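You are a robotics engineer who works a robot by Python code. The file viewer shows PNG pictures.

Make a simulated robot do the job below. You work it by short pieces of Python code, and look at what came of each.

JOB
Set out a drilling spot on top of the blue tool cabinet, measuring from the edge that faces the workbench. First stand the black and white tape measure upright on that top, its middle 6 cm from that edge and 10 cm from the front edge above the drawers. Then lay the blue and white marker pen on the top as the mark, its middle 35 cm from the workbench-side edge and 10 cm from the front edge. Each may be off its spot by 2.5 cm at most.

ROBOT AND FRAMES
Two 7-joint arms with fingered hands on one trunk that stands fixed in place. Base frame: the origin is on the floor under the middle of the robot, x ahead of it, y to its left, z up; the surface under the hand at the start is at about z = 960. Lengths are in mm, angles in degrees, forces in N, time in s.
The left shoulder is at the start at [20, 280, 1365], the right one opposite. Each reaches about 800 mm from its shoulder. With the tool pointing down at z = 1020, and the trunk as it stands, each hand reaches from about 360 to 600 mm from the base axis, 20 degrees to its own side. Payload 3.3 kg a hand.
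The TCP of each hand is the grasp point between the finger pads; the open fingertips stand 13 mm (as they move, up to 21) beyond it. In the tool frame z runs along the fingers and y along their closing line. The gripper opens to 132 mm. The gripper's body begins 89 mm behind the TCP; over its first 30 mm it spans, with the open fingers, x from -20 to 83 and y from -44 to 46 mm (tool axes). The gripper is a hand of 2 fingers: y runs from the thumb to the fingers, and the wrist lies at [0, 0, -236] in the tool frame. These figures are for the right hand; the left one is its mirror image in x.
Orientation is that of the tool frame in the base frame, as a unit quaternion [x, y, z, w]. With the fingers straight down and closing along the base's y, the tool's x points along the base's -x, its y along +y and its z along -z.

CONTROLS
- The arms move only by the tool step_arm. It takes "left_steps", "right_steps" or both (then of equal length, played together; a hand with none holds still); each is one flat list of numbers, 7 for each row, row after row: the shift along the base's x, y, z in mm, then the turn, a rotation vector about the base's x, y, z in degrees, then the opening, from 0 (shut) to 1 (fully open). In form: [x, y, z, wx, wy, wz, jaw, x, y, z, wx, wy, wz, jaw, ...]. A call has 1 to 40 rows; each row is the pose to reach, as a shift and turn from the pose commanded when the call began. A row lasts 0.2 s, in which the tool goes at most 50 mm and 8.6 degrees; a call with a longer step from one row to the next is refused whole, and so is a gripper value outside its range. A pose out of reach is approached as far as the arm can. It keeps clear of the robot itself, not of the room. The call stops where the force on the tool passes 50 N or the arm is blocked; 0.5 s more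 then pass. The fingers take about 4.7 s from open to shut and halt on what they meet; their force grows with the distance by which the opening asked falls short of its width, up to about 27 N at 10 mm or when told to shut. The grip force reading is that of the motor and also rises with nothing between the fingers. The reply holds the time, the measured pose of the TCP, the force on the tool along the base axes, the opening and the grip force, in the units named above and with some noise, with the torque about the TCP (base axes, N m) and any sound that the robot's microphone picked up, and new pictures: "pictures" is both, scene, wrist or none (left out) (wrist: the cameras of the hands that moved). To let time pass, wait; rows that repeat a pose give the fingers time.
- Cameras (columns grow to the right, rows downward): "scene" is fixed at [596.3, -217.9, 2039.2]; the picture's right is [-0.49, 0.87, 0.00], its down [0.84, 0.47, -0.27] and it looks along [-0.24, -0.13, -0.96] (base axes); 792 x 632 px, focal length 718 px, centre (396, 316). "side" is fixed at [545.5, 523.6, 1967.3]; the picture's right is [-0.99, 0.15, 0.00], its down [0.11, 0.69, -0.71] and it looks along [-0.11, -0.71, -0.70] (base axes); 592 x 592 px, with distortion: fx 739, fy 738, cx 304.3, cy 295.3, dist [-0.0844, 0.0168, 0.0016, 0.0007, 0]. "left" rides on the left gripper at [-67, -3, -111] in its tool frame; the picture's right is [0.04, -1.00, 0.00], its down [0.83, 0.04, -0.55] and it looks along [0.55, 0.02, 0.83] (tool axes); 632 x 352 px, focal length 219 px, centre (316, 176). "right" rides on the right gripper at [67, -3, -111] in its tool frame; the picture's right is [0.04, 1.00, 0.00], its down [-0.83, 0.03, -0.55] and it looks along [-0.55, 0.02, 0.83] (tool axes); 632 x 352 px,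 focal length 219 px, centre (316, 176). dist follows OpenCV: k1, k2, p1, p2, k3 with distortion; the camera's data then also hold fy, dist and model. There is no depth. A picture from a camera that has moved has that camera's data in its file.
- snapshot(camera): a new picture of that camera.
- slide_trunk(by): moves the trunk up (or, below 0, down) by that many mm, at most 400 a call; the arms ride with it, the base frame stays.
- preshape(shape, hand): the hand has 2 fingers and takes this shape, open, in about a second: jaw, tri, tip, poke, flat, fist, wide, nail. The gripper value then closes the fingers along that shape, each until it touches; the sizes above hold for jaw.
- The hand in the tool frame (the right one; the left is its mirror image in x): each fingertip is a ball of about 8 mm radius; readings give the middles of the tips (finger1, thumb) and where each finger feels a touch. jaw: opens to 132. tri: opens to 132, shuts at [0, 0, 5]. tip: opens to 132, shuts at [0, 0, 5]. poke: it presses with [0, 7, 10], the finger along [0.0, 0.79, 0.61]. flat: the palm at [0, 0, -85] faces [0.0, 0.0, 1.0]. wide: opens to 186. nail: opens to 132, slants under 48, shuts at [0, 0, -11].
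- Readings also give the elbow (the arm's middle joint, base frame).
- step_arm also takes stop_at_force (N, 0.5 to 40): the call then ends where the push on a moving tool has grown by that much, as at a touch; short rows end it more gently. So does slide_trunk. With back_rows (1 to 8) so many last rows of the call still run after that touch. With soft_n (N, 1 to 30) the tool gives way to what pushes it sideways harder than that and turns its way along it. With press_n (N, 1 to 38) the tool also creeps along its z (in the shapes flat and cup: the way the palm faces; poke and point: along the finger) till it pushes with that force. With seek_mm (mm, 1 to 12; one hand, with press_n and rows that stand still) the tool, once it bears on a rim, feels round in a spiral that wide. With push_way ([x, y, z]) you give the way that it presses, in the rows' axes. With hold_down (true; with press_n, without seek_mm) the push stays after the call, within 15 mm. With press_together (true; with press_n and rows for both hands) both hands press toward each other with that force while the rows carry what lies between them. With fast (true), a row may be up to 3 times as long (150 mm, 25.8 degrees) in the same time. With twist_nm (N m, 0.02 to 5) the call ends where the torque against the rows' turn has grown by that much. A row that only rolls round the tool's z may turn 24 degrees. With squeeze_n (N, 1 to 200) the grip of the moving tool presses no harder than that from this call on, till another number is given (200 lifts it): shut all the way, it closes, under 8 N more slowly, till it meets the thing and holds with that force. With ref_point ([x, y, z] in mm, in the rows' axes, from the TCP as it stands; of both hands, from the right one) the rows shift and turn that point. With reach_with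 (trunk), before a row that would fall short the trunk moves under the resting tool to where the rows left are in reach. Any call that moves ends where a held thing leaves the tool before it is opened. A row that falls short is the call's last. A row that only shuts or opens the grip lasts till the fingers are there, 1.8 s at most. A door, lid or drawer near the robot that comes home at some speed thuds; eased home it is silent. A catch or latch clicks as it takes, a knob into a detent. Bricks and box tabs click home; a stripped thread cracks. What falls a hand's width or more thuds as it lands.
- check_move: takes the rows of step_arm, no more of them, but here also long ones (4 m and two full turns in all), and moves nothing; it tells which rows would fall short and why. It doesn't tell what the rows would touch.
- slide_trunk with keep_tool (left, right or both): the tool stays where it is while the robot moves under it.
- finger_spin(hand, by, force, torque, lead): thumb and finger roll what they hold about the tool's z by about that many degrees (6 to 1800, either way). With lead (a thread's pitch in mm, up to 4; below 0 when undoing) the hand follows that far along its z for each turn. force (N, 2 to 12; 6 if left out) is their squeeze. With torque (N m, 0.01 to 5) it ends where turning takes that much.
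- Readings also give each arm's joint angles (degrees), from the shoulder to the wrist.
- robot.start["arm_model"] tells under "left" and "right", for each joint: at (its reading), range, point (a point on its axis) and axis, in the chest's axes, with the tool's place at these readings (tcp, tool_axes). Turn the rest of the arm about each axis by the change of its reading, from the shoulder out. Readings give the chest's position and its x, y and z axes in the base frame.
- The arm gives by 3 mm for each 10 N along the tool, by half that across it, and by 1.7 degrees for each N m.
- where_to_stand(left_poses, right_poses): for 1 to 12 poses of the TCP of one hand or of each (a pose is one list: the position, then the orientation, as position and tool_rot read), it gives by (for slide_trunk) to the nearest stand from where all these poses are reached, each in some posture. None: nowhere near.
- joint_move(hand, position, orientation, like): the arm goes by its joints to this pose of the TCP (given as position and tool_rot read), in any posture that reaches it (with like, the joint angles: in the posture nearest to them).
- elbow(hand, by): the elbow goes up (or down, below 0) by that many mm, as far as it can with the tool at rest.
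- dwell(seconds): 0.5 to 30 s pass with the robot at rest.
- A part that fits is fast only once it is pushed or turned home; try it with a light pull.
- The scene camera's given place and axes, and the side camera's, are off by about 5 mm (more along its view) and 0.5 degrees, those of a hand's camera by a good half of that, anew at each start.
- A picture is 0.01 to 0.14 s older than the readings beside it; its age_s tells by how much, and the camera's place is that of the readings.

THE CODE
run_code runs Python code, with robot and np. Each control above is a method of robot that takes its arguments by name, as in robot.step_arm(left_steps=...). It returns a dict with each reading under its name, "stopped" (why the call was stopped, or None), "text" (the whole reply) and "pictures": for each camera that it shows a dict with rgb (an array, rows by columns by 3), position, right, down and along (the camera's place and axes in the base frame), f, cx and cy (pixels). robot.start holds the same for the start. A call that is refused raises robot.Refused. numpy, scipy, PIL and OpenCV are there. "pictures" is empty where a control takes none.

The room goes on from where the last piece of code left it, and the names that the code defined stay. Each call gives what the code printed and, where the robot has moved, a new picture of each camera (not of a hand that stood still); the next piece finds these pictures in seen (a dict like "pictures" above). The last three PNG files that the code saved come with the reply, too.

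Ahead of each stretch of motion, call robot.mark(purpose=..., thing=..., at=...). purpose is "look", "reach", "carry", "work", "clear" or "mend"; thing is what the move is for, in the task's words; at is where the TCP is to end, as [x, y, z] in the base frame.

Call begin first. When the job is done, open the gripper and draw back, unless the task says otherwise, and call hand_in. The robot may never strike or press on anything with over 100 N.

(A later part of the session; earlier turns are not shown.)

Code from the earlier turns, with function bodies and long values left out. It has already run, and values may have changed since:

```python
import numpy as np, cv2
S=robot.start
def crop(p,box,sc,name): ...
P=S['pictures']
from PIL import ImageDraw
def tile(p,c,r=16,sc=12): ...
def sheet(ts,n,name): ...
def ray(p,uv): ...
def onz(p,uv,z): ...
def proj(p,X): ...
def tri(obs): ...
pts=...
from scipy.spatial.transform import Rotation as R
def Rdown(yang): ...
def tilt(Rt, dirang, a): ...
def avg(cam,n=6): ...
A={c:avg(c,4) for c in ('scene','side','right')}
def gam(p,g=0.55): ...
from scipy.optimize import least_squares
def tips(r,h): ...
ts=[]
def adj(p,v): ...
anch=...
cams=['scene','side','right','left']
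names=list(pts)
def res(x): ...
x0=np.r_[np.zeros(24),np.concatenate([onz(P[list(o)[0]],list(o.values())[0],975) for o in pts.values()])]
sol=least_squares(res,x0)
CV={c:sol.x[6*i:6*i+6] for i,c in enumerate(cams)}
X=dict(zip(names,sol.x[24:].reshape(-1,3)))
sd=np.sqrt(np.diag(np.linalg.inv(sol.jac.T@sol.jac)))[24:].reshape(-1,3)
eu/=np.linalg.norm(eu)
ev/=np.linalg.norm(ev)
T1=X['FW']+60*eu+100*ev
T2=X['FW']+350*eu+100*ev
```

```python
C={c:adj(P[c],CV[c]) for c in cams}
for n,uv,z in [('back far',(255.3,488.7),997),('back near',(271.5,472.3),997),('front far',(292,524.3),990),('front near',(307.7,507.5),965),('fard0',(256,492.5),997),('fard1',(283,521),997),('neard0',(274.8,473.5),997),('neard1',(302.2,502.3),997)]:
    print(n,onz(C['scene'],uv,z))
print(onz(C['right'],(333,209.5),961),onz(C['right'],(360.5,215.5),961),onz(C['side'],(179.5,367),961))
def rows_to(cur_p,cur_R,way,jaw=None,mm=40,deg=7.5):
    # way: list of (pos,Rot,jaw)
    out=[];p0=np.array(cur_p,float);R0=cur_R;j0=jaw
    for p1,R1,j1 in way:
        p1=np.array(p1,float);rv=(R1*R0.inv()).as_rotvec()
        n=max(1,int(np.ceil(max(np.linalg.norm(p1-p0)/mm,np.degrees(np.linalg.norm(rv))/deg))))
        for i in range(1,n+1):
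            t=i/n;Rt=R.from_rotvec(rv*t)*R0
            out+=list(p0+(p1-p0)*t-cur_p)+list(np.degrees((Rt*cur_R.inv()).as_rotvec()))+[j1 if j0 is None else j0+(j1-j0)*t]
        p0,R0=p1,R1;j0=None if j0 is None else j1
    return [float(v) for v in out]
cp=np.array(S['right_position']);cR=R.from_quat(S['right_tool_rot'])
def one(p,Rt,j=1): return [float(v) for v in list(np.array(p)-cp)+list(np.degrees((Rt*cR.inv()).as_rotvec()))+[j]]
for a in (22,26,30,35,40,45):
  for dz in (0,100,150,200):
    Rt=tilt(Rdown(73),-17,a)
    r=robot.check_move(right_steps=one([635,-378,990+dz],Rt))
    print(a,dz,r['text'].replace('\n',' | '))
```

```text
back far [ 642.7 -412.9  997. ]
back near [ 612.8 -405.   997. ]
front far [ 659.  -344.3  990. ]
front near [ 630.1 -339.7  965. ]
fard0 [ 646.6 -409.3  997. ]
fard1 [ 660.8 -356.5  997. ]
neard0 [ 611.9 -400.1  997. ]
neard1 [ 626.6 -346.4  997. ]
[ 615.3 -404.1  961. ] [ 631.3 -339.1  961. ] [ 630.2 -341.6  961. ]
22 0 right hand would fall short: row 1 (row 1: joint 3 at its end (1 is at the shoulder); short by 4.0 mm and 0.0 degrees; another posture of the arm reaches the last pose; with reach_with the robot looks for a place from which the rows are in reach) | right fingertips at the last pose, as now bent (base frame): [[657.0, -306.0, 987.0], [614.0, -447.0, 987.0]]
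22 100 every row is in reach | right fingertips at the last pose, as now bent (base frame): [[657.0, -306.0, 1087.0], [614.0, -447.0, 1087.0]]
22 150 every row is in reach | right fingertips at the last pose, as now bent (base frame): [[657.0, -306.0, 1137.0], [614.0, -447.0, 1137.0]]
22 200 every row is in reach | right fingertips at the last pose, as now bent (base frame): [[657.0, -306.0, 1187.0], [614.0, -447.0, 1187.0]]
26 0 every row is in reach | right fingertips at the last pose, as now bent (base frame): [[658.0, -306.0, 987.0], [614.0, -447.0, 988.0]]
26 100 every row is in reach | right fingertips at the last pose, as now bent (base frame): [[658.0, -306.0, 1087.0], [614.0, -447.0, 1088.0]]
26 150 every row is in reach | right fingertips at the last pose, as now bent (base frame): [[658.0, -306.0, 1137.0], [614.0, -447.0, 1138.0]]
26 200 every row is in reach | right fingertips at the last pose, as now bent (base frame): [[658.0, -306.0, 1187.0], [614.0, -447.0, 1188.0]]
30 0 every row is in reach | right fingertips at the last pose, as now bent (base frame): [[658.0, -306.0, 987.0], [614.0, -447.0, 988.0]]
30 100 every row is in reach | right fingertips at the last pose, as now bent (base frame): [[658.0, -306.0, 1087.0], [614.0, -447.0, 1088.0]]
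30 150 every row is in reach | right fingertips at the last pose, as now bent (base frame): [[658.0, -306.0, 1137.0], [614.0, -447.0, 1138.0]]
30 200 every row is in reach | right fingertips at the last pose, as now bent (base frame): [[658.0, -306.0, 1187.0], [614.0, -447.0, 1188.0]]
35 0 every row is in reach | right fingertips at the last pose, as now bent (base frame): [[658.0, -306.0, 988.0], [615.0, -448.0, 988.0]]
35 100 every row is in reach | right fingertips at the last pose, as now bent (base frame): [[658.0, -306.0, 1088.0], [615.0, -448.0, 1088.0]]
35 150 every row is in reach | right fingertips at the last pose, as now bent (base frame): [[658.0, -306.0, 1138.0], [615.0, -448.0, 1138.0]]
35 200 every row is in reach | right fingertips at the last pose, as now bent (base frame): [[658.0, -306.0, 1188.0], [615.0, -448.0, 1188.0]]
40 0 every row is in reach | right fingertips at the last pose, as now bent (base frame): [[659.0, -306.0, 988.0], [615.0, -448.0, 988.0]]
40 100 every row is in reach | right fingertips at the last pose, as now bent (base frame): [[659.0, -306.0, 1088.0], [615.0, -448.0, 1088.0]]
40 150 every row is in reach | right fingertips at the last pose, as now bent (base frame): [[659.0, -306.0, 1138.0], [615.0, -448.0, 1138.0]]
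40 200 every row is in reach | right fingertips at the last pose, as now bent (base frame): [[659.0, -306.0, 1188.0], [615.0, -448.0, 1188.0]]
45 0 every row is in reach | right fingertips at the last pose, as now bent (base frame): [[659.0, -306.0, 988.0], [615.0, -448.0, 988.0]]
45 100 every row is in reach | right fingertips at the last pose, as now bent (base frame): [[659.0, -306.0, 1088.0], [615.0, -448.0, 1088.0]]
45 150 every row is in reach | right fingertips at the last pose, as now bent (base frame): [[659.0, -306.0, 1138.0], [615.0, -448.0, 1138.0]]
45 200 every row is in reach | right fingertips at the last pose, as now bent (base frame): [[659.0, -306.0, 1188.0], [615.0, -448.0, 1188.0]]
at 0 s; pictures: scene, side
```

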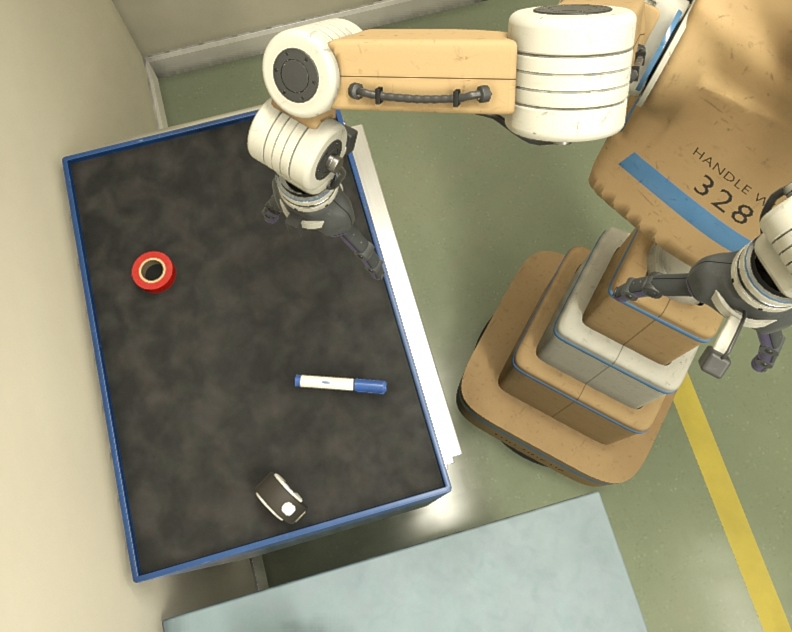

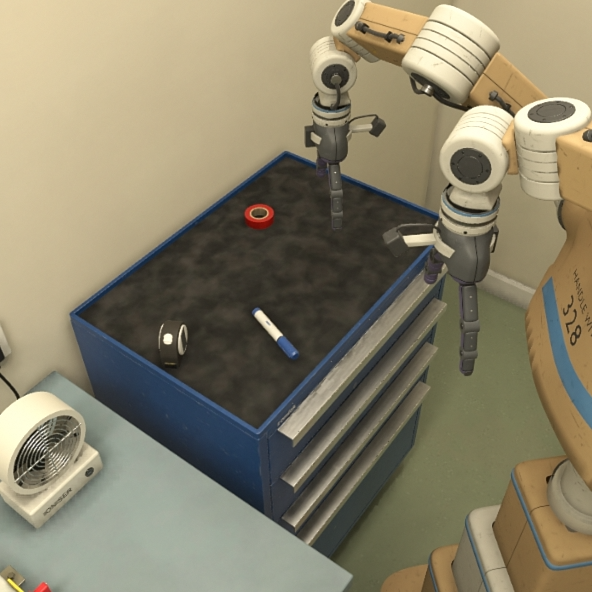

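```python
from scipy.spatial.transform import Slerp
from math import comb
class St: pass
st=St(); st.p=np.array(S['right_position'],float); st.R=R.from_quat(S['right_tool_rot']); st.j=1.0
def mkrows(poses):
    out=[]
    for p,Rt,j in poses: out+=list(np.array(p)-st.p)+list(np.degrees((Rt*st.R.inv()).as_rotvec()))+[j]
    return [float(v) for v in out]
def curve(ctrl,R1,j1,n,rspan=(0,1),p0=None,R0=None,j0=None):
    p0=st.p if p0 is None else p0;R0=st.R if R0 is None else R0;j0=st.j if j0 is None else j0
    c=np.array([p0]+list(ctrl),float);m=len(c)-1
    tt=np.linspace(0,1,400);B=sum(comb(m,k)*(tt**k*(1-tt)**(m-k))[:,None]*c[k] for k in range(m+1))
    L=np.r_[0,np.cumsum(np.linalg.norm(np.diff(B,axis=0),axis=1))];L=L/max(L[-1],1e-9)
    rv=(R1*R0.inv()).as_rotvec();out=[]
    for i in range(1,n+1):
        t=i/n;s=0.25*t+0.75*(3*t*t-2*t**3)
        p=np.array([np.interp(s,L,B[:,k]) for k in range(3)])
        a=np.clip((s-rspan[0])/(rspan[1]-rspan[0]),0,1)
        out.append((p,R.from_rotvec(rv*a)*R0,j0+(j1-j0)*a))
    return out
def brief(r):
    print('\n'.join(l for l in r['text'].split('\n') if not l.startswith(('left','chest axes'))))
def go(poses,**kw):
    r=robot.step_arm(right_steps=mkrows(poses),**kw)
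    st.j=poses[-1][2]
    if r['stopped']: st.p=np.array(r['right_position'],float); st.R=R.from_quat(r['right_tool_rot'])
    else: st.p=np.array(poses[-1][0],float); st.R=poses[-1][1]
    st.r=r; brief(r); return r
Rg=tilt(Rdown(74.8),-15.2,28); dg=Rg.apply([0,0,1])
tc=np.array([636.5,-378.1,996]); nth=np.array([np.cos(np.radians(-15.2)),np.sin(np.radians(-15.2)),0])
G=tc+2*nth+[0,0,-8]-13*dg; pre=G-85*dg; print(G,pre)
path=curve([pre-50*dg,pre],Rg,0.8,11)
chk=robot.check_move(right_steps=mkrows(path+[(G,Rg,.8),(G+[0,0,35],Rg,.8),(np.r_[T1[:2]+(G-tc)[:2],1035],Rg,.8),(np.r_[T1[:2]+(G-tc)[:2],995],Rg,.8)]))
print(chk['text'])
if 'every row is in reach' in chk['text']:
    robot.mark(purpose='reach',thing='black and white tape measure',at=[float(v) for v in G])
    r=go(path)
```

```text
[ 632.5 -377.   999.5] [ 594.  -366.6 1074.5]
right hand would fall short: row 14, 15 (row 14: the arm would meet the robot's body; short by 57.0 mm and 0.0 degrees; another posture of the arm reaches the last pose; with reach_with the robot looks for a place from which the rows are in reach)
right fingertips at the last pose, as now bent (base frame): [[554.0, -211.0, 992.0], [515.0, -354.0, 993.0]]
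at 0 s; pictures: scene, side
```

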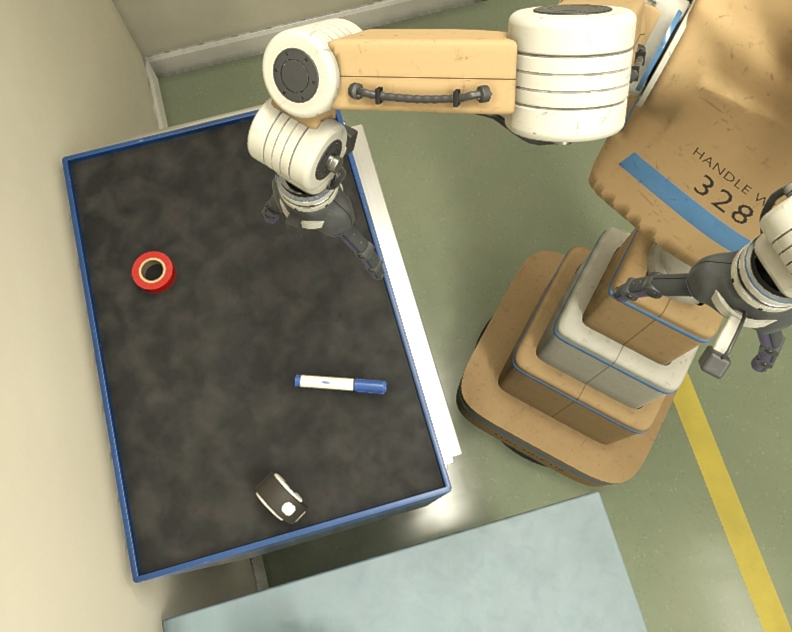

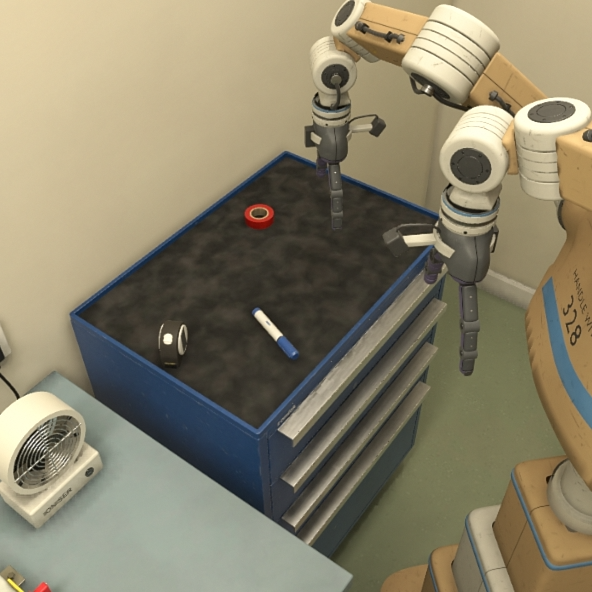

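```python
mc=(X['m0']+X['m1'])/2; md=X['m1']-X['m0']; mang=np.degrees(np.arctan2(md[1],md[0])); print(mc,mang,np.linalg.norm(md))
def Rz(a): return R.from_euler('z',a,degrees=True)
for yaw in (10,20,30,40,60):
  for ya in (mang-90,mang+90):
    Rp=Rz(yaw)*Rg; off=Rz(yaw).apply(G-tc)
    seq=path+[(G,Rg,.8),(G+[0,0,35],Rg,.8),(np.r_[T1[:2]+off[:2],1035],Rp,.8),(np.r_[T1[:2]+off[:2],995],Rp,.8),(np.r_[T1[:2]+off[:2],995]-85*Rp.apply([0,0,1]),Rp,.8),
      (np.r_[mc[:2],1050],Rdown(ya),.4),(np.r_[mc[:2],975],Rdown(ya),.4),(np.r_[mc[:2],1020],Rdown(ya),.4),(np.r_[T2[:2],1020],Rdown(ya),.4),(np.r_[T2[:2],975],Rdown(ya),.4),(np.r_[T2[:2],1120],Rdown(ya),.4)]
    print(yaw,round(ya),robot.check_move(right_steps=mkrows(seq))['text'].split('\n')[0])
```

```text
[ 454.1 -387.9  971.3] 114.6964951886927 136.46643684909023
10 25 right hand would fall short: row 14, 15, 16, 17 (row 14: the arm would meet the robot's body; short by 42.0 mm and 3.0 degrees; another posture of the arm reaches the last pose; with reach_with the robot looks for a place from which the rows are in reach)
10 205 right hand would fall short: row 14, 15, 16, 17 (row 14: the arm would meet the robot's body; short by 42.0 mm and 3.0 degrees; another posture of the arm reaches the last pose; with reach_with the robot looks for a place from which the rows are in reach)
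20 25 right hand would fall short: row 14, 15, 16, 17 (row 14: the arm would meet the robot's body; short by 19.0 mm and 3.0 degrees; another posture of the arm reaches the last pose; with reach_with the robot looks for a place from which the rows are in reach)
20 205 right hand would fall short: row 14, 15, 16, 17 (row 14: the arm would meet the robot's body; short by 19.0 mm and 3.0 degrees; another posture of the arm reaches the last pose; with reach_with the robot looks for a place from which the rows are in reach)
30 25 every row is in reach
30 205 every row is in reach
40 25 every row is in reach
40 205 every row is in reach
60 25 every row is in reach
60 205 every row is in reach
at 0 s; pictures: scene, side
```

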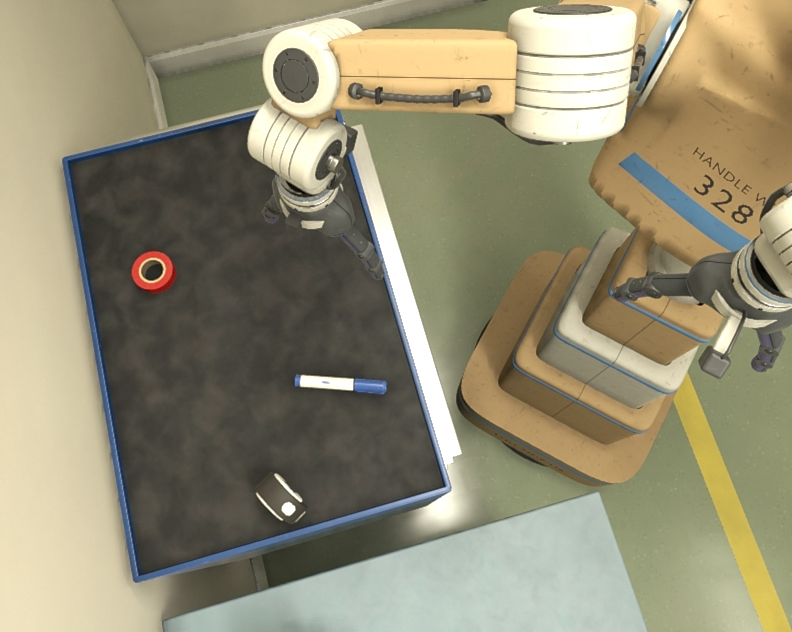

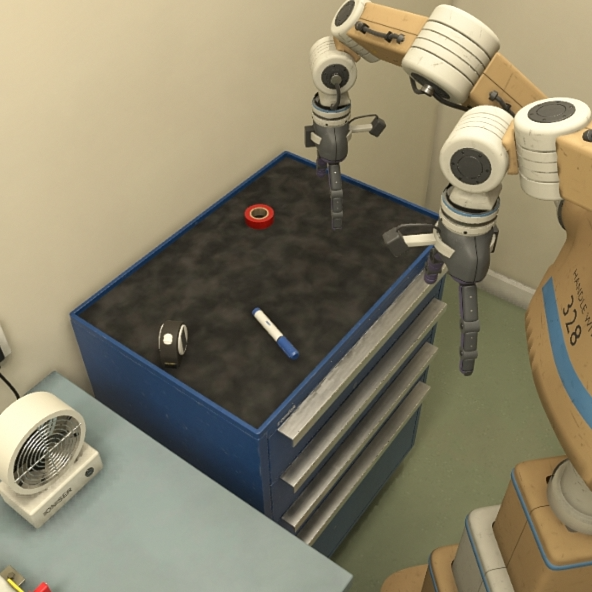

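```python
robot.mark(purpose='reach',thing='black and white tape measure',at=[float(v) for v in G])
r=go(path)
```

```text
time_s: 3.3
right_position: [593.2, -364.4, 1075.1]
right_tool_rot: [0.13, 0.962, -0.035, 0.239]
right_wrist_force: [0.5, 0.2, -0.6]
right_wrist_torque: [0.04, -0.01, 0.0]
right_width: 104.8
right_grip_force: 0.1
right_shape: jaw
right_fingertips: [[-0.4, 60.1, 4.8], [0.1, -60.8, 5.3]]
right_joint angles: [108.0, -15.7, 134.3, 74.7, 35.9, 5.4, 129.4]
right_elbow: [298.1, -222.5, 1436.0]
right joints allow a turn about the tool's z of: [50.0, -60.0]
trunk travel left (down, up): [-646.0, 115.0]
chest position: [5.9, -0.4, 1363.9]
at 3 s; pictures: scene, right, side
```

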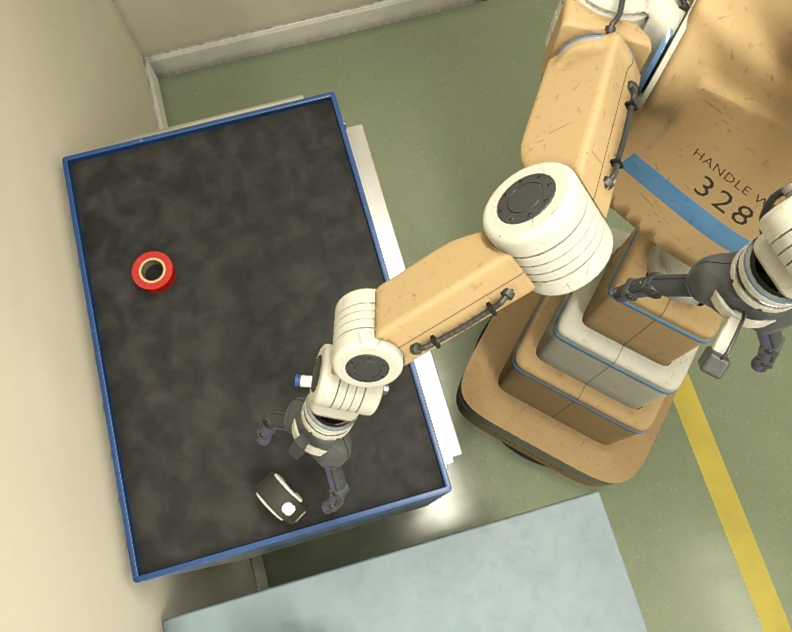

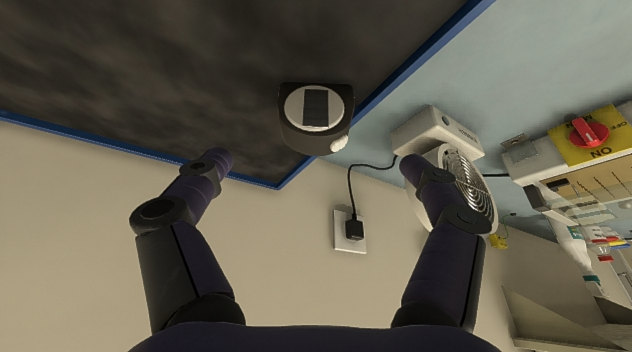

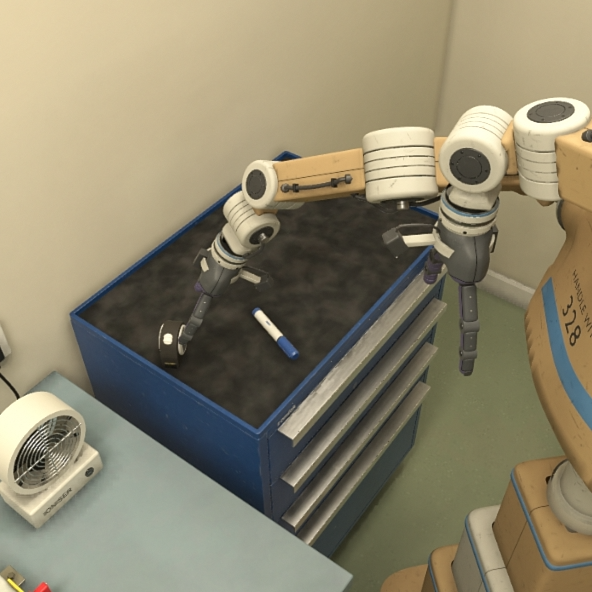

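```python
P1={c:dict(seen[c]) for c in seen}; r1=st.r
def tape_pts(c,ang,Rr=35,w=16):
    l=np.array([np.cos(np.radians(ang)),np.sin(np.radians(ang)),0]);n=np.array([l[1],-l[0],0]);z=np.array([0,0,1.])
    o=[]
    for s in (-1,1):
        o+=[c+s*w*n+Rr*(np.cos(t)*l+np.sin(t)*z) for t in np.linspace(0,np.pi,19)]
        o+=[c+s*w*n+k*Rr*l-h*z for k in (-1,1) for h in (10,20,Rr)]
    o+=[c-(w+2.5)*n+27.5*(np.cos(t)*l+np.sin(t)*z) for t in np.linspace(0,2*np.pi,25)]
    return o
def over(p,pc,Xs,r,sc,g=0.6):
    uvs=np.array([proj(pc,x) for x in Xs]);c=uvs.mean(0);t=tile(gam(p,g),c,r,sc);d=ImageDraw.Draw(t)
    for uv in uvs:
        q=(uv-(c.astype(int)-r))*sc;d.ellipse([q[0]-2,q[1]-2,q[0]+2,q[1]+2],fill='cyan')
    return t
over(P1['right'],adj(P1['right'],CV['right']),tape_pts(tc,74.8),55,9).save('a.png')
sheet([tile(P1['right'],(278,188)),tile(P1['scene'],(333,95))],2,'b.png')
print(proj(adj(P1['right'],CV['right']),X['BW']),proj(C['scene'],X['FF']))
```

```text
[278.  189.6] [334.   91.8]
at 3 s; pictures: a.png, b.png
```

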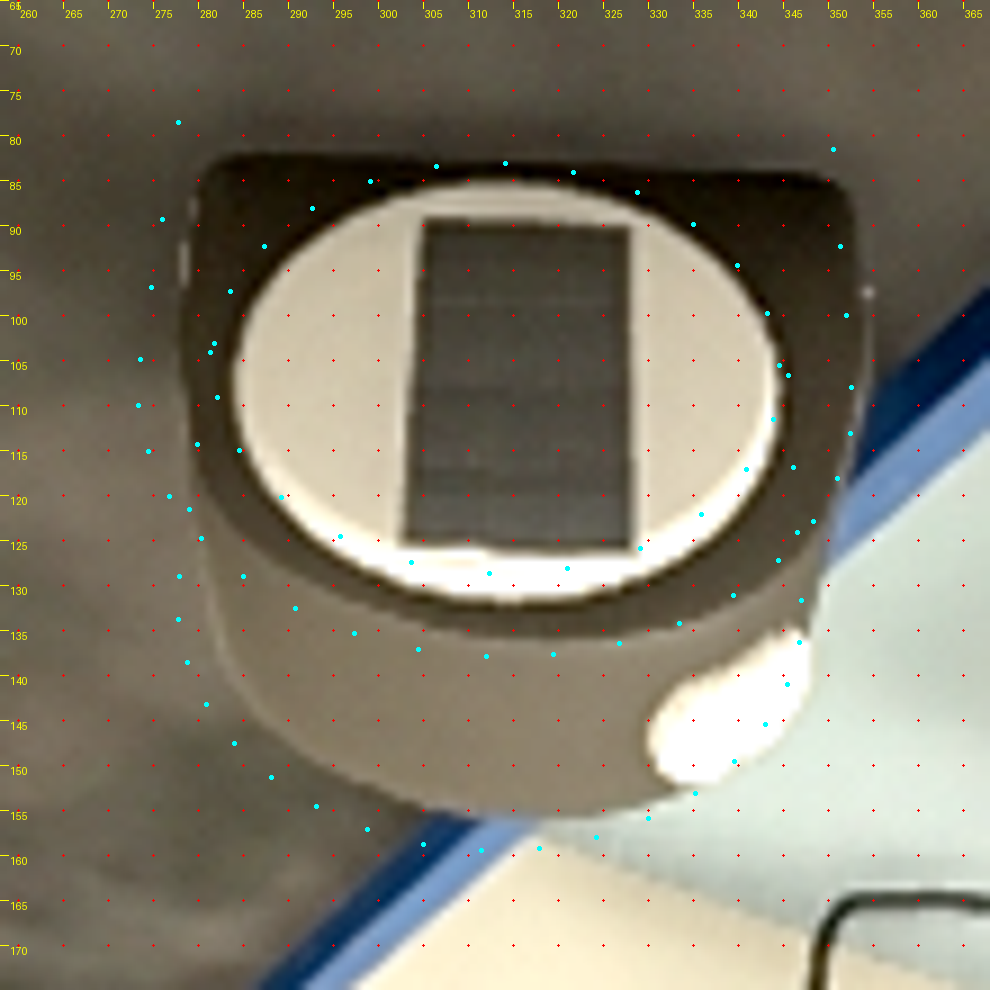

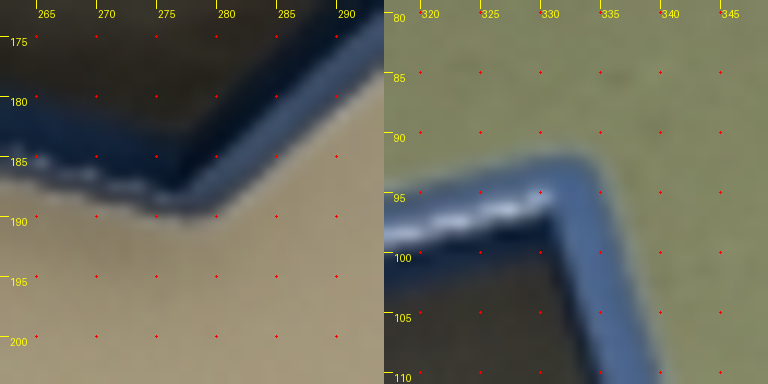

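```python
def sync():
    st.p=np.array(st.r['right_position'],float)
sync()
tc=np.array([637.2,-375.7,996.5])
G=tc+[0,0,-3]-5*dg; print(G)
robot.mark(purpose='reach',thing='black and white tape measure',at=[float(v) for v in G])
path=curve([G],Rg,0.68,6)
r=go(path)
if not r['stopped'] and np.linalg.norm(np.array(r['right_position'])-G)<4 and np.linalg.norm(r['right_wrist_force'])<3:
    r=go([(G,Rg,0.35)]*2,squeeze_n=20)
```

```text
[ 634.9 -375.1  997.9]
time_s: 5.0
right_position: [633.6, -374.4, 995.9]
right_tool_rot: [0.13, 0.962, -0.035, 0.238]
right_wrist_force: [0.3, 0.2, 0.4]
right_wrist_torque: [0.0, 0.0, -0.01]
right_width: 85.2
right_grip_force: 0.0
right_shape: jaw
right_fingertips: [[0.4, 52.5, 5.2], [-0.6, -52.6, 4.2]]
right_joint angles: [90.3, -6.0, 132.1, 45.2, 33.4, 11.6, 139.3]
right_elbow: [313.1, -270.5, 1346.7]
right joints allow a turn about the tool's z of: [40.0, -360.0]
trunk travel left (down, up): [-646.0, 115.0]
chest position: [6.5, -2.9, 1364.9]
time_s: 6.9
right_position: [634.0, -373.7, 996.7]
right_tool_rot: [0.13, 0.962, -0.034, 0.239]
right_wrist_force: [0.0, -0.9, 1.2]
right_mean force: [0.11, 0.04, 0.03]
right_wrist_torque: [0.04, -0.01, 0.01]
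right_width: 63.0
right_grip_force: 20.3
right_shape: jaw
right_fingertips: [[0.3, 36.8, 4.9], [0.0, -42.4, 4.0]]
right_touch: [[0.2, 32.8, 5.6], [1.0, -37.9, 4.8]]
right_joint angles: [90.3, -6.1, 132.2, 45.2, 33.3, 11.5, 139.3]
right_elbow: [311.5, -272.1, 1347.9]
right joints allow a turn about the tool's z of: [40.0, -360.0]
trunk travel left (down, up): [-646.0, 115.0]
chest position: [6.4, -3.0, 1364.9]
at 7 s; pictures: scene, right, side
```

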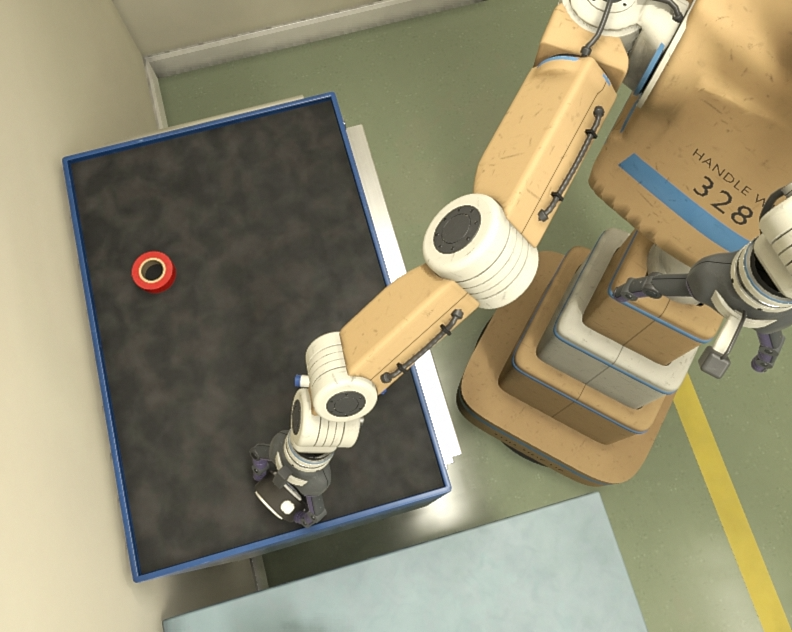

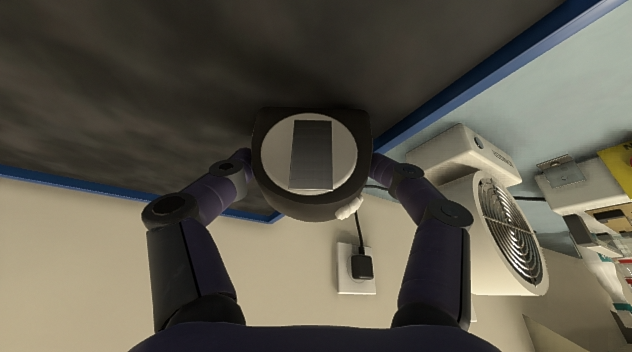

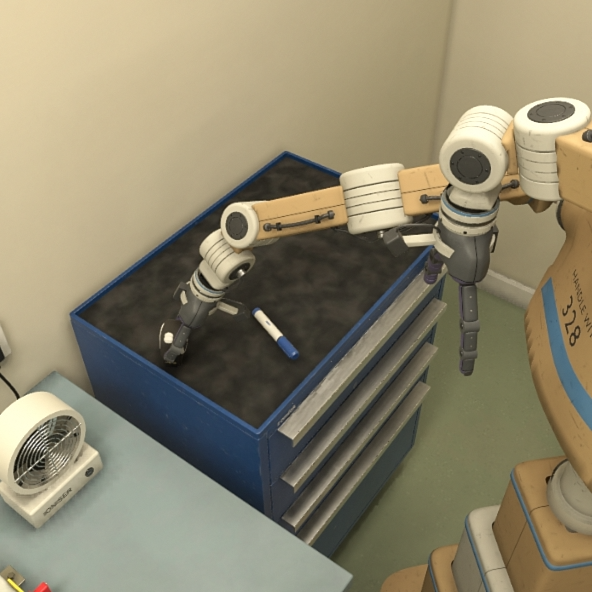

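```python
P2={c:dict(seen[c]) for c in seen}; sync(); Gm=st.p.copy()
otool=np.array([0,-2.8,5.3])
ok=False
for yaw in (60,50,40):
    Rp=Rz(yaw)*Rg
    Pl=np.r_[T1[:2]-Rp.apply(otool)[:2],Gm[2]]
    path=curve([Gm+[0,0,50],Pl+[0,0,55],Pl+[0,0,9]],Rp,0.35,14,rspan=(0.07,0.95))
    t=robot.check_move(right_steps=mkrows(path+[(Pl-[0,0,4],Rp,.35),(Pl-70*Rp.apply([0,0,1]),Rp,.7)]))['text']; print(yaw,Pl,t)
    if 'every row is in reach' in t: ok=True;break
if ok:
    robot.mark(purpose='carry',thing='black and white tape measure',at=[float(v) for v in Pl])
    r=go(path)
```

```text
60 [ 534.  -284.4  996.7] every row is in reach
right fingertips at the last pose, as now bent (base frame): [[487.0, -281.0, 1056.0], [543.0, -338.0, 1057.0]]
time_s: 10.2
right_position: [536.1, -286.4, 1018.0]
right_tool_rot: [-0.371, 0.896, 0.088, 0.229]
right_wrist_force: [0.0, -0.3, 18.8]
right_wrist_torque: [-0.13, -0.18, -0.05]
right_width: 52.8
right_grip_force: 13.8
right_shape: jaw
right_fingertips: [[-0.3, 30.1, 3.9], [0.3, -39.3, 4.3]]
right_touch: [[1.3, 24.9, 5.8], [0.8, -34.2, 6.4]]
right_joint angles: [94.3, -11.1, 119.6, 69.1, 70.7, -14.0, 74.9]
right_elbow: [314.0, -247.9, 1371.2]
right joints allow a turn about the tool's z of: [110.0, -260.0]
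trunk travel left (down, up): [-646.0, 115.0]
chest position: [3.4, -1.2, 1362.9]
at 10 s; pictures: scene, right, side
```

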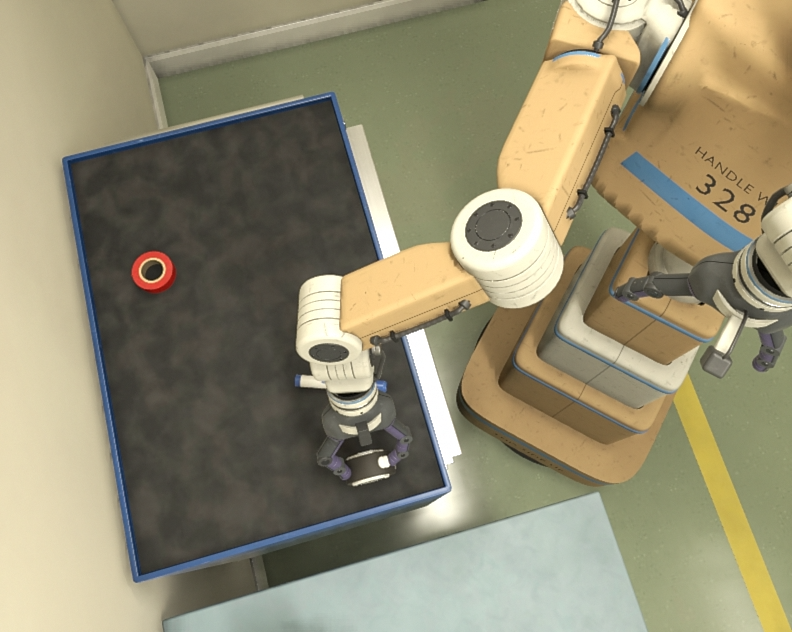

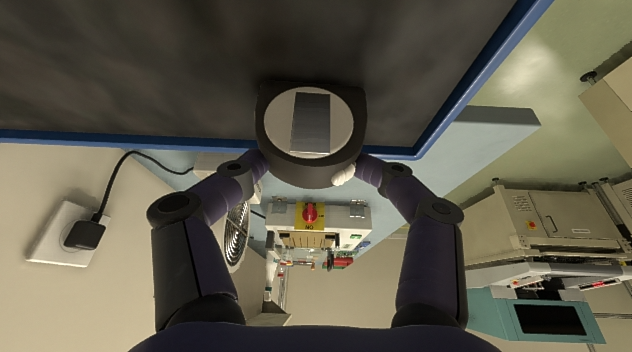

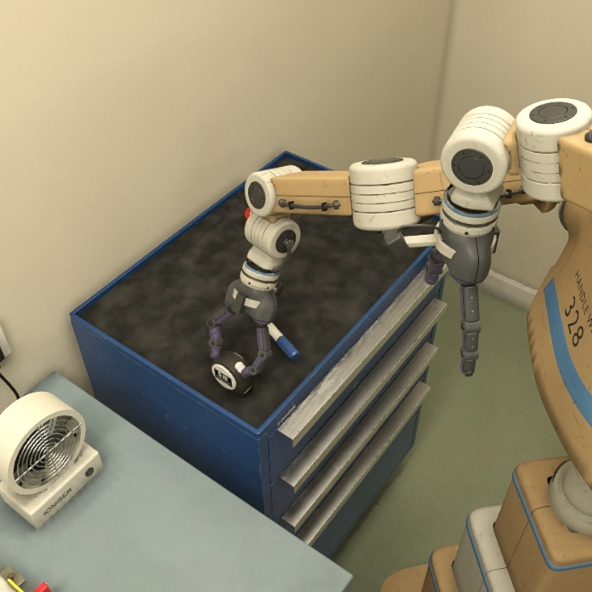

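```python
P3={c:dict(seen[c]) for c in seen}; print(st.r['text'][:300], st.r['stopped'])
c=np.r_[T1[:2],997]
tp=tape_pts(c,134.8,33,16)
over(P3['right'],adj(P3['right'],CV['right']),tp,75,6).save('a.png')
over(P3['scene'],C['scene'],tp,40,11).save('b.png')
over(P3['side'],C['side'],tp,40,11).save('c.png')
```

```text
time_s: 10.2
left_position: [279.4, -50.3, 1329.1]
left_tool_rot: [-0.001, 1.0, 0.001, 0.0]
left_wrist_force: [-0.7, -0.2, -0.2]
left_wrist_torque: [-0.02, 0.02, -0.02]
left_width: 131.9
left_grip_force: 0.1
left_shape: jaw
left_fingertips: [[0.0, 73.8, 5.3], [-0.2, -75.0, 4.6]]
left_joint angles: [ None
at 10 s; pictures: a.png, b.png, c.png
```

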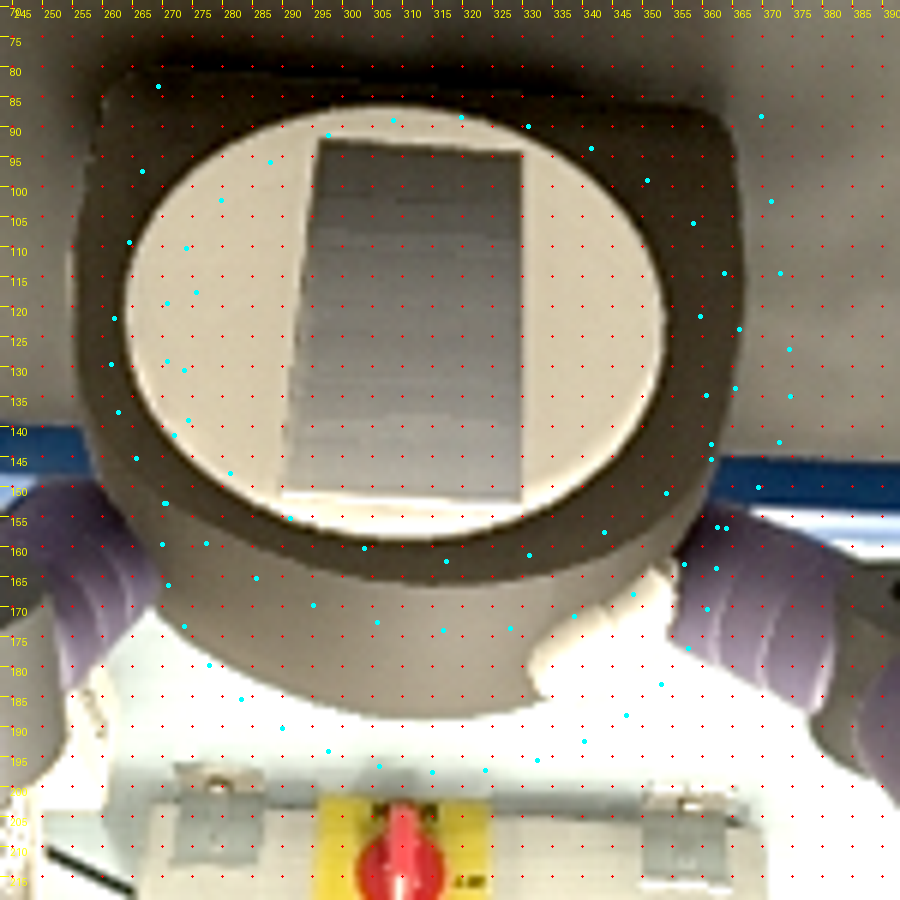

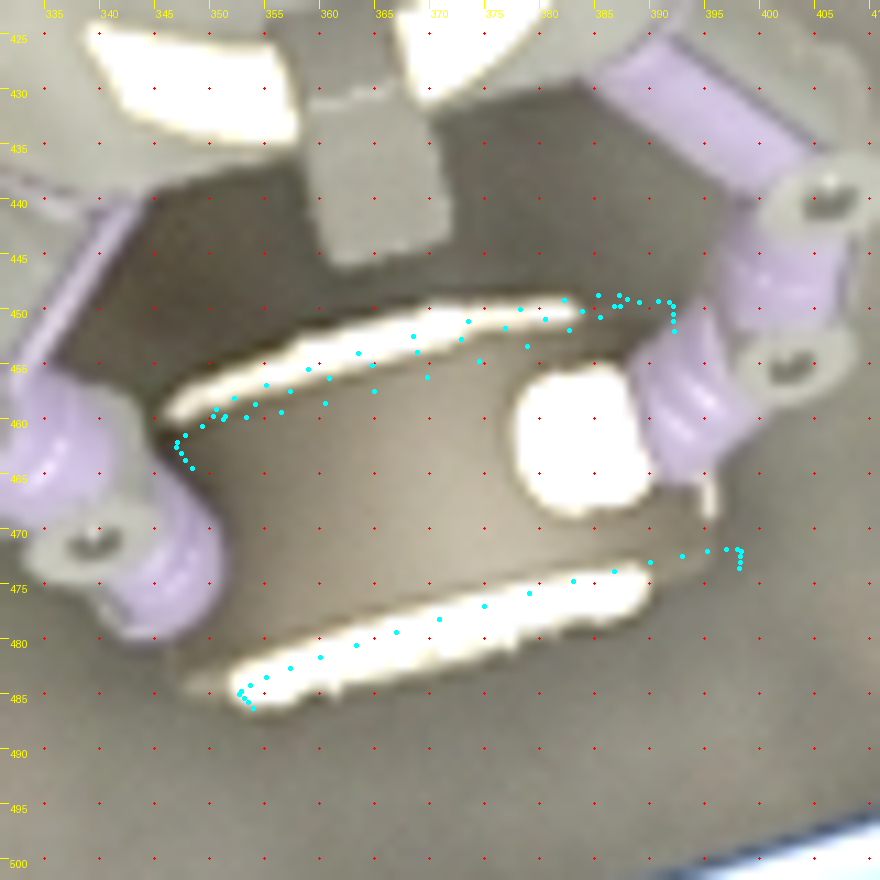

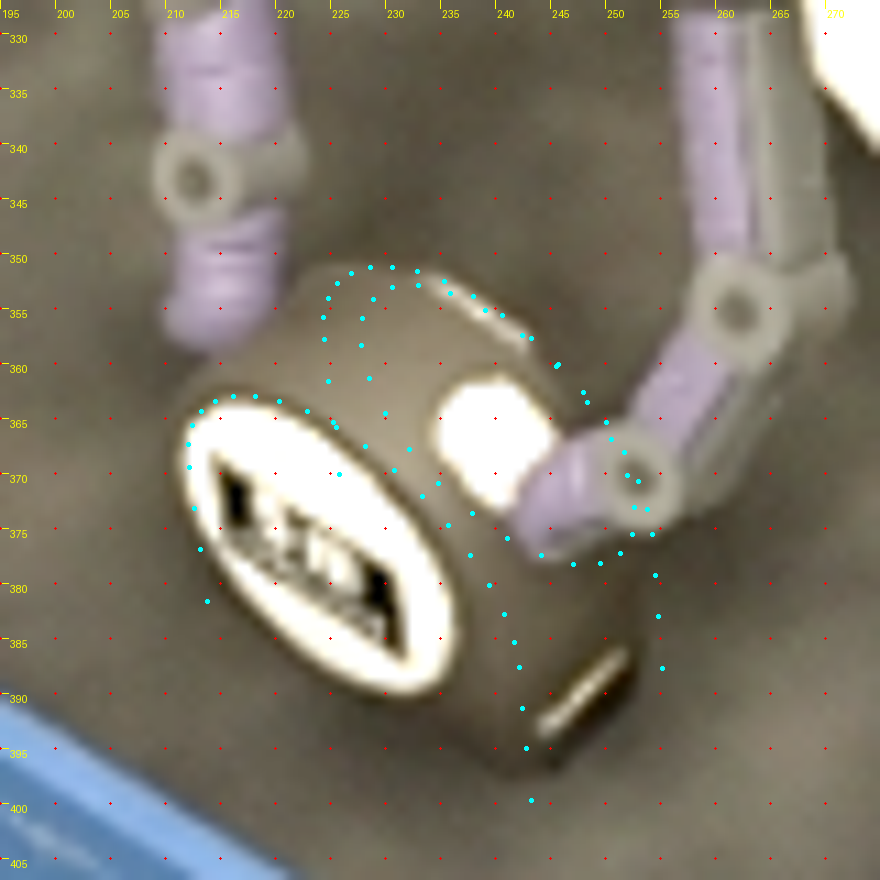

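```python
dp=Rp.apply([0,0,1]); p0=st.p.copy(); p1=p0+[0,0,12]
back=p1-45*dp+[0,0,10]
robot.mark(purpose='clear',thing='black and white tape measure',at=[float(v) for v in back])
path=[(p0+[0,0,4],Rp,0.45),(p0+[0,0,8],Rp,0.5),(p0+[0,0,10],Rp,0.55),(p1,Rp,0.6)]+curve([back],Rp,0.6,5,p0=p1,j0=0.6)
r=go(path)
```

```text
time_s: 13.0
right_position: [518.1, -299.8, 1069.8]
right_tool_rot: [-0.369, 0.897, 0.091, 0.224]
right_wrist_force: [-0.4, -0.3, 0.5]
right_wrist_torque: [0.02, 0.05, 0.02]
right_width: 79.0
right_grip_force: 0.1
right_shape: jaw
right_fingertips: [[0.3, 46.6, 5.7], [0.6, -47.8, 4.9]]
right_joint angles: [105.2, -10.2, 123.6, 80.2, 73.1, -6.1, 66.2]
right_elbow: [304.3, -252.1, 1424.3]
right joints allow a turn about the tool's z of: [110.0, -240.0]
trunk travel left (down, up): [-646.0, 115.0]
chest position: [5.1, -1.8, 1366.2]
at 13 s; pictures: scene, right, side
```

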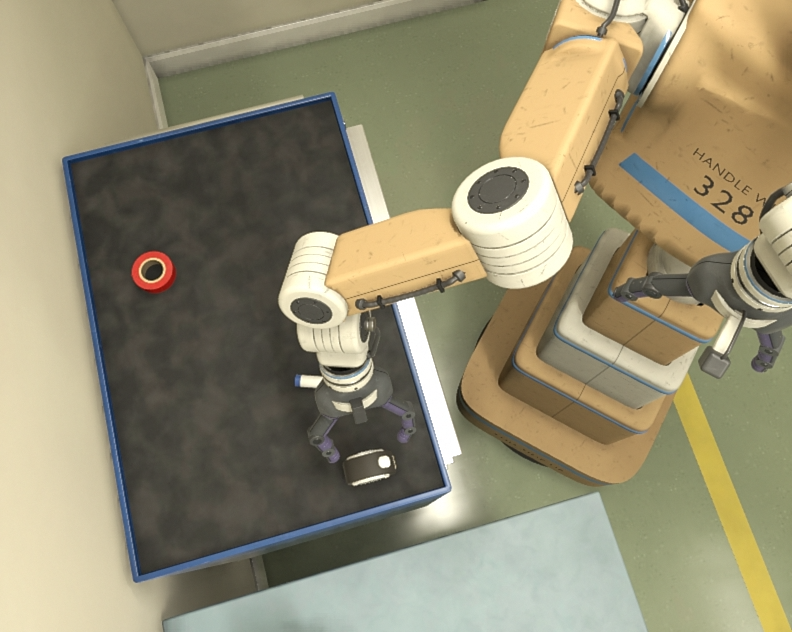

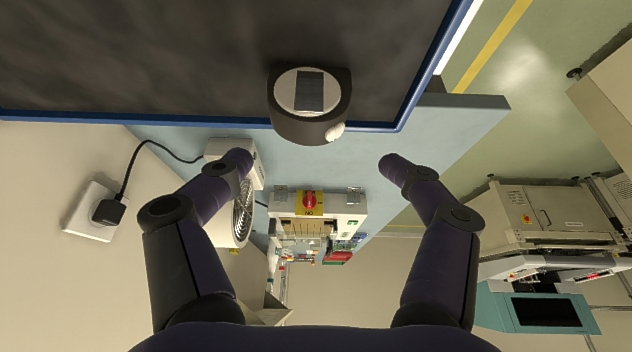

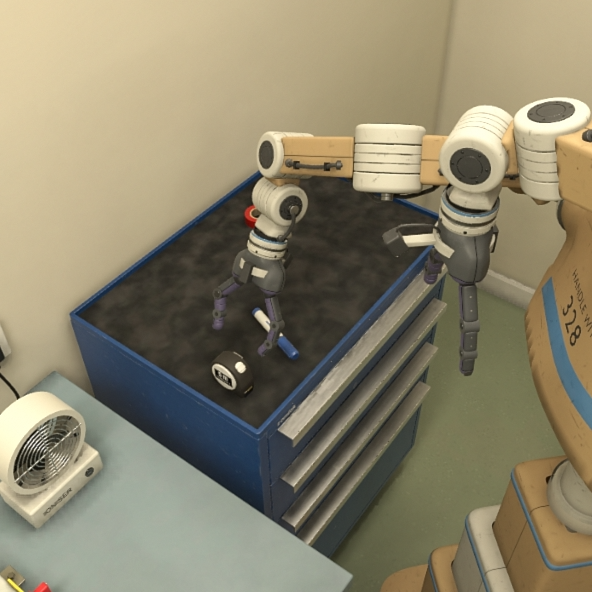

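```python
P4={c:dict(seen[c]) for c in seen}; sync()
Rm=Rdown(mang+90); preM=np.r_[mc[:2],1020]
path=curve([preM+[0,0,55],preM],Rm,0.26,16,rspan=(0,0.97))
path=[(p,Rt,0.26) for p,Rt,j in path]
t=robot.check_move(right_steps=mkrows(path+[(np.r_[mc[:2],965],Rm,.26),(np.r_[mc[:2],1010],Rm,0),(np.r_[T2[:2],1010],Rm,0),(np.r_[T2[:2],965],Rm,0),(np.r_[T2[:2],1120],Rm,0)]))['text'];print(t)
if 'every row is in reach' in t:
    robot.mark(purpose='reach',thing='blue and white marker pen',at=[float(mc[0]),float(mc[1]),974.])
    r=robot.preshape(shape='nail',hand='right'); brief(r)
    r=go(path)
```

```text
every row is in reach
right fingertips at the last pose, as now bent (base frame): [[291.0, -510.0, 1115.0], [377.0, -470.0, 1115.0]]
time_s: 13.9
right_position: [518.0, -299.9, 1069.7]
right_tool_rot: [-0.369, 0.897, 0.091, 0.224]
right_wrist_force: [-0.5, 0.4, -0.8]
right_wrist_torque: [0.04, -0.04, 0.01]
right_width: 126.6
right_grip_force: 0.0
right_shape: nail
right_fingertips: [[-0.3, 73.2, 5.7], [0.0, -74.3, 4.3]]
right_joint angles: [105.1, -10.3, 123.6, 80.3, 73.1, -6.1, 66.2]
right_elbow: [304.3, -252.1, 1424.3]
trunk travel left (down, up): [-646.0, 115.0]
chest position: [5.1, -1.8, 1366.2]
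time_s: 17.6
right_position: [455.9, -389.6, 1020.2]
right_tool_rot: [0.841, -0.542, 0.0, -0.002]
right_wrist_force: [0.5, 0.4, -0.7]
right_wrist_torque: [0.01, -0.03, 0.0]
right_width: 35.3
right_grip_force: 0.1
right_shape: nail
right_fingertips: [[-0.2, 24.6, -11.5], [0.1, -26.0, -11.8]]
right_joint angles: [97.5, -10.6, 115.6, 72.5, 68.8, 13.8, 2.7]
right_elbow: [309.3, -250.4, 1390.0]
right joints allow a turn about the tool's z of: [190.0, -180.0]
trunk travel left (down, up): [-646.0, 115.0]
chest position: [5.2, -2.0, 1365.8]
at 18 s; pictures: scene, right, side
```

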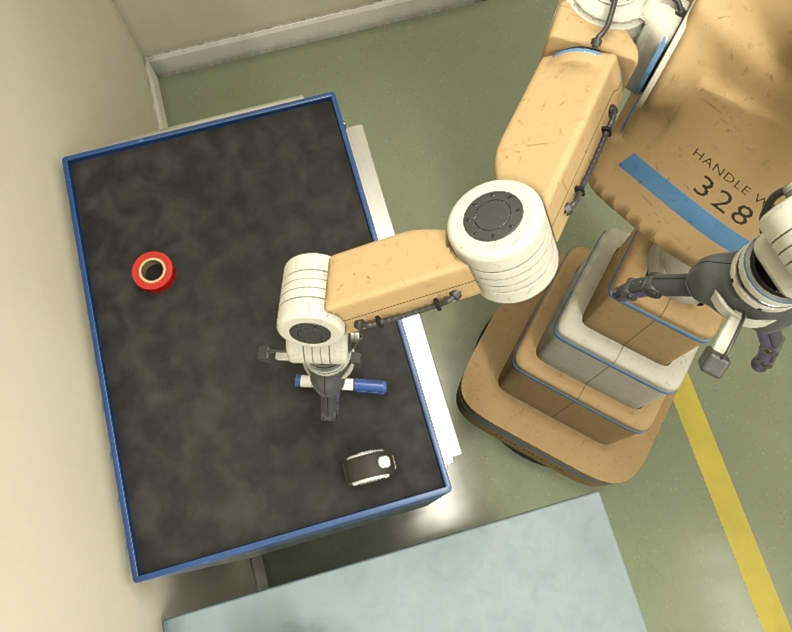

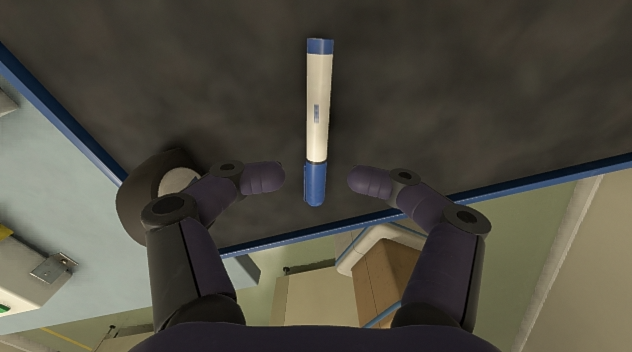

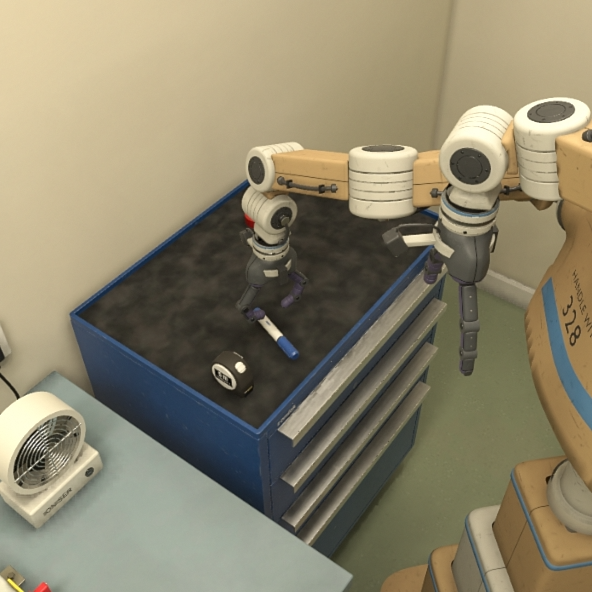

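```python
P5={c:dict(seen[c]) for c in seen}
pc=adj(P5['right'],CV['right'])
print(proj(pc,X['m0']),proj(pc,X['m1']))
sheet([tile(gam(P5['right'],.7),c,22,10) for c in [(320,48),(316,160),(314,195)]],3,'a.png')
g=P5['right']['rgb'].astype(float).mean(2)
for v in (60,80,100,130,150):
    row=g[v,295:345];idx=np.where(row>95)[0];a,b=295+idx[0],295+idx[-1]+1
    print(v,a,b,onz(pc,((a+b)/2,v+.5),971.5),np.linalg.norm(onz(pc,(a,v),971.5)-onz(pc,(b,v),971.5)))
print(tri([(pc,(320.5,39.5))]+[(C[c],uv) for c,uv in pts['m0'].items()]))
```

```text
[317.3  34.2] [312.1 203.3]
60 307 332 [ 474.8 -437.6  971.5] 16.314854048284438
80 307 331 [ 469.6 -426.6  971.5] 16.39629101955036
100 307 330 [ 463.8 -414.6  971.5] 16.48573790162544
130 307 328 [ 454.2 -394.   971.5] 16.250929097467704
150 306 327 [ 447.1 -378.2  971.5] 17.162308276266753
(array([ 481.9, -449.4,  970.8]), [array([-2.5, -3.9]), array([ 0.6, -0.1]), array([ 0.9, -0.2]), array([0.3, 0. ])])
at 18 s; pictures: a.png
```

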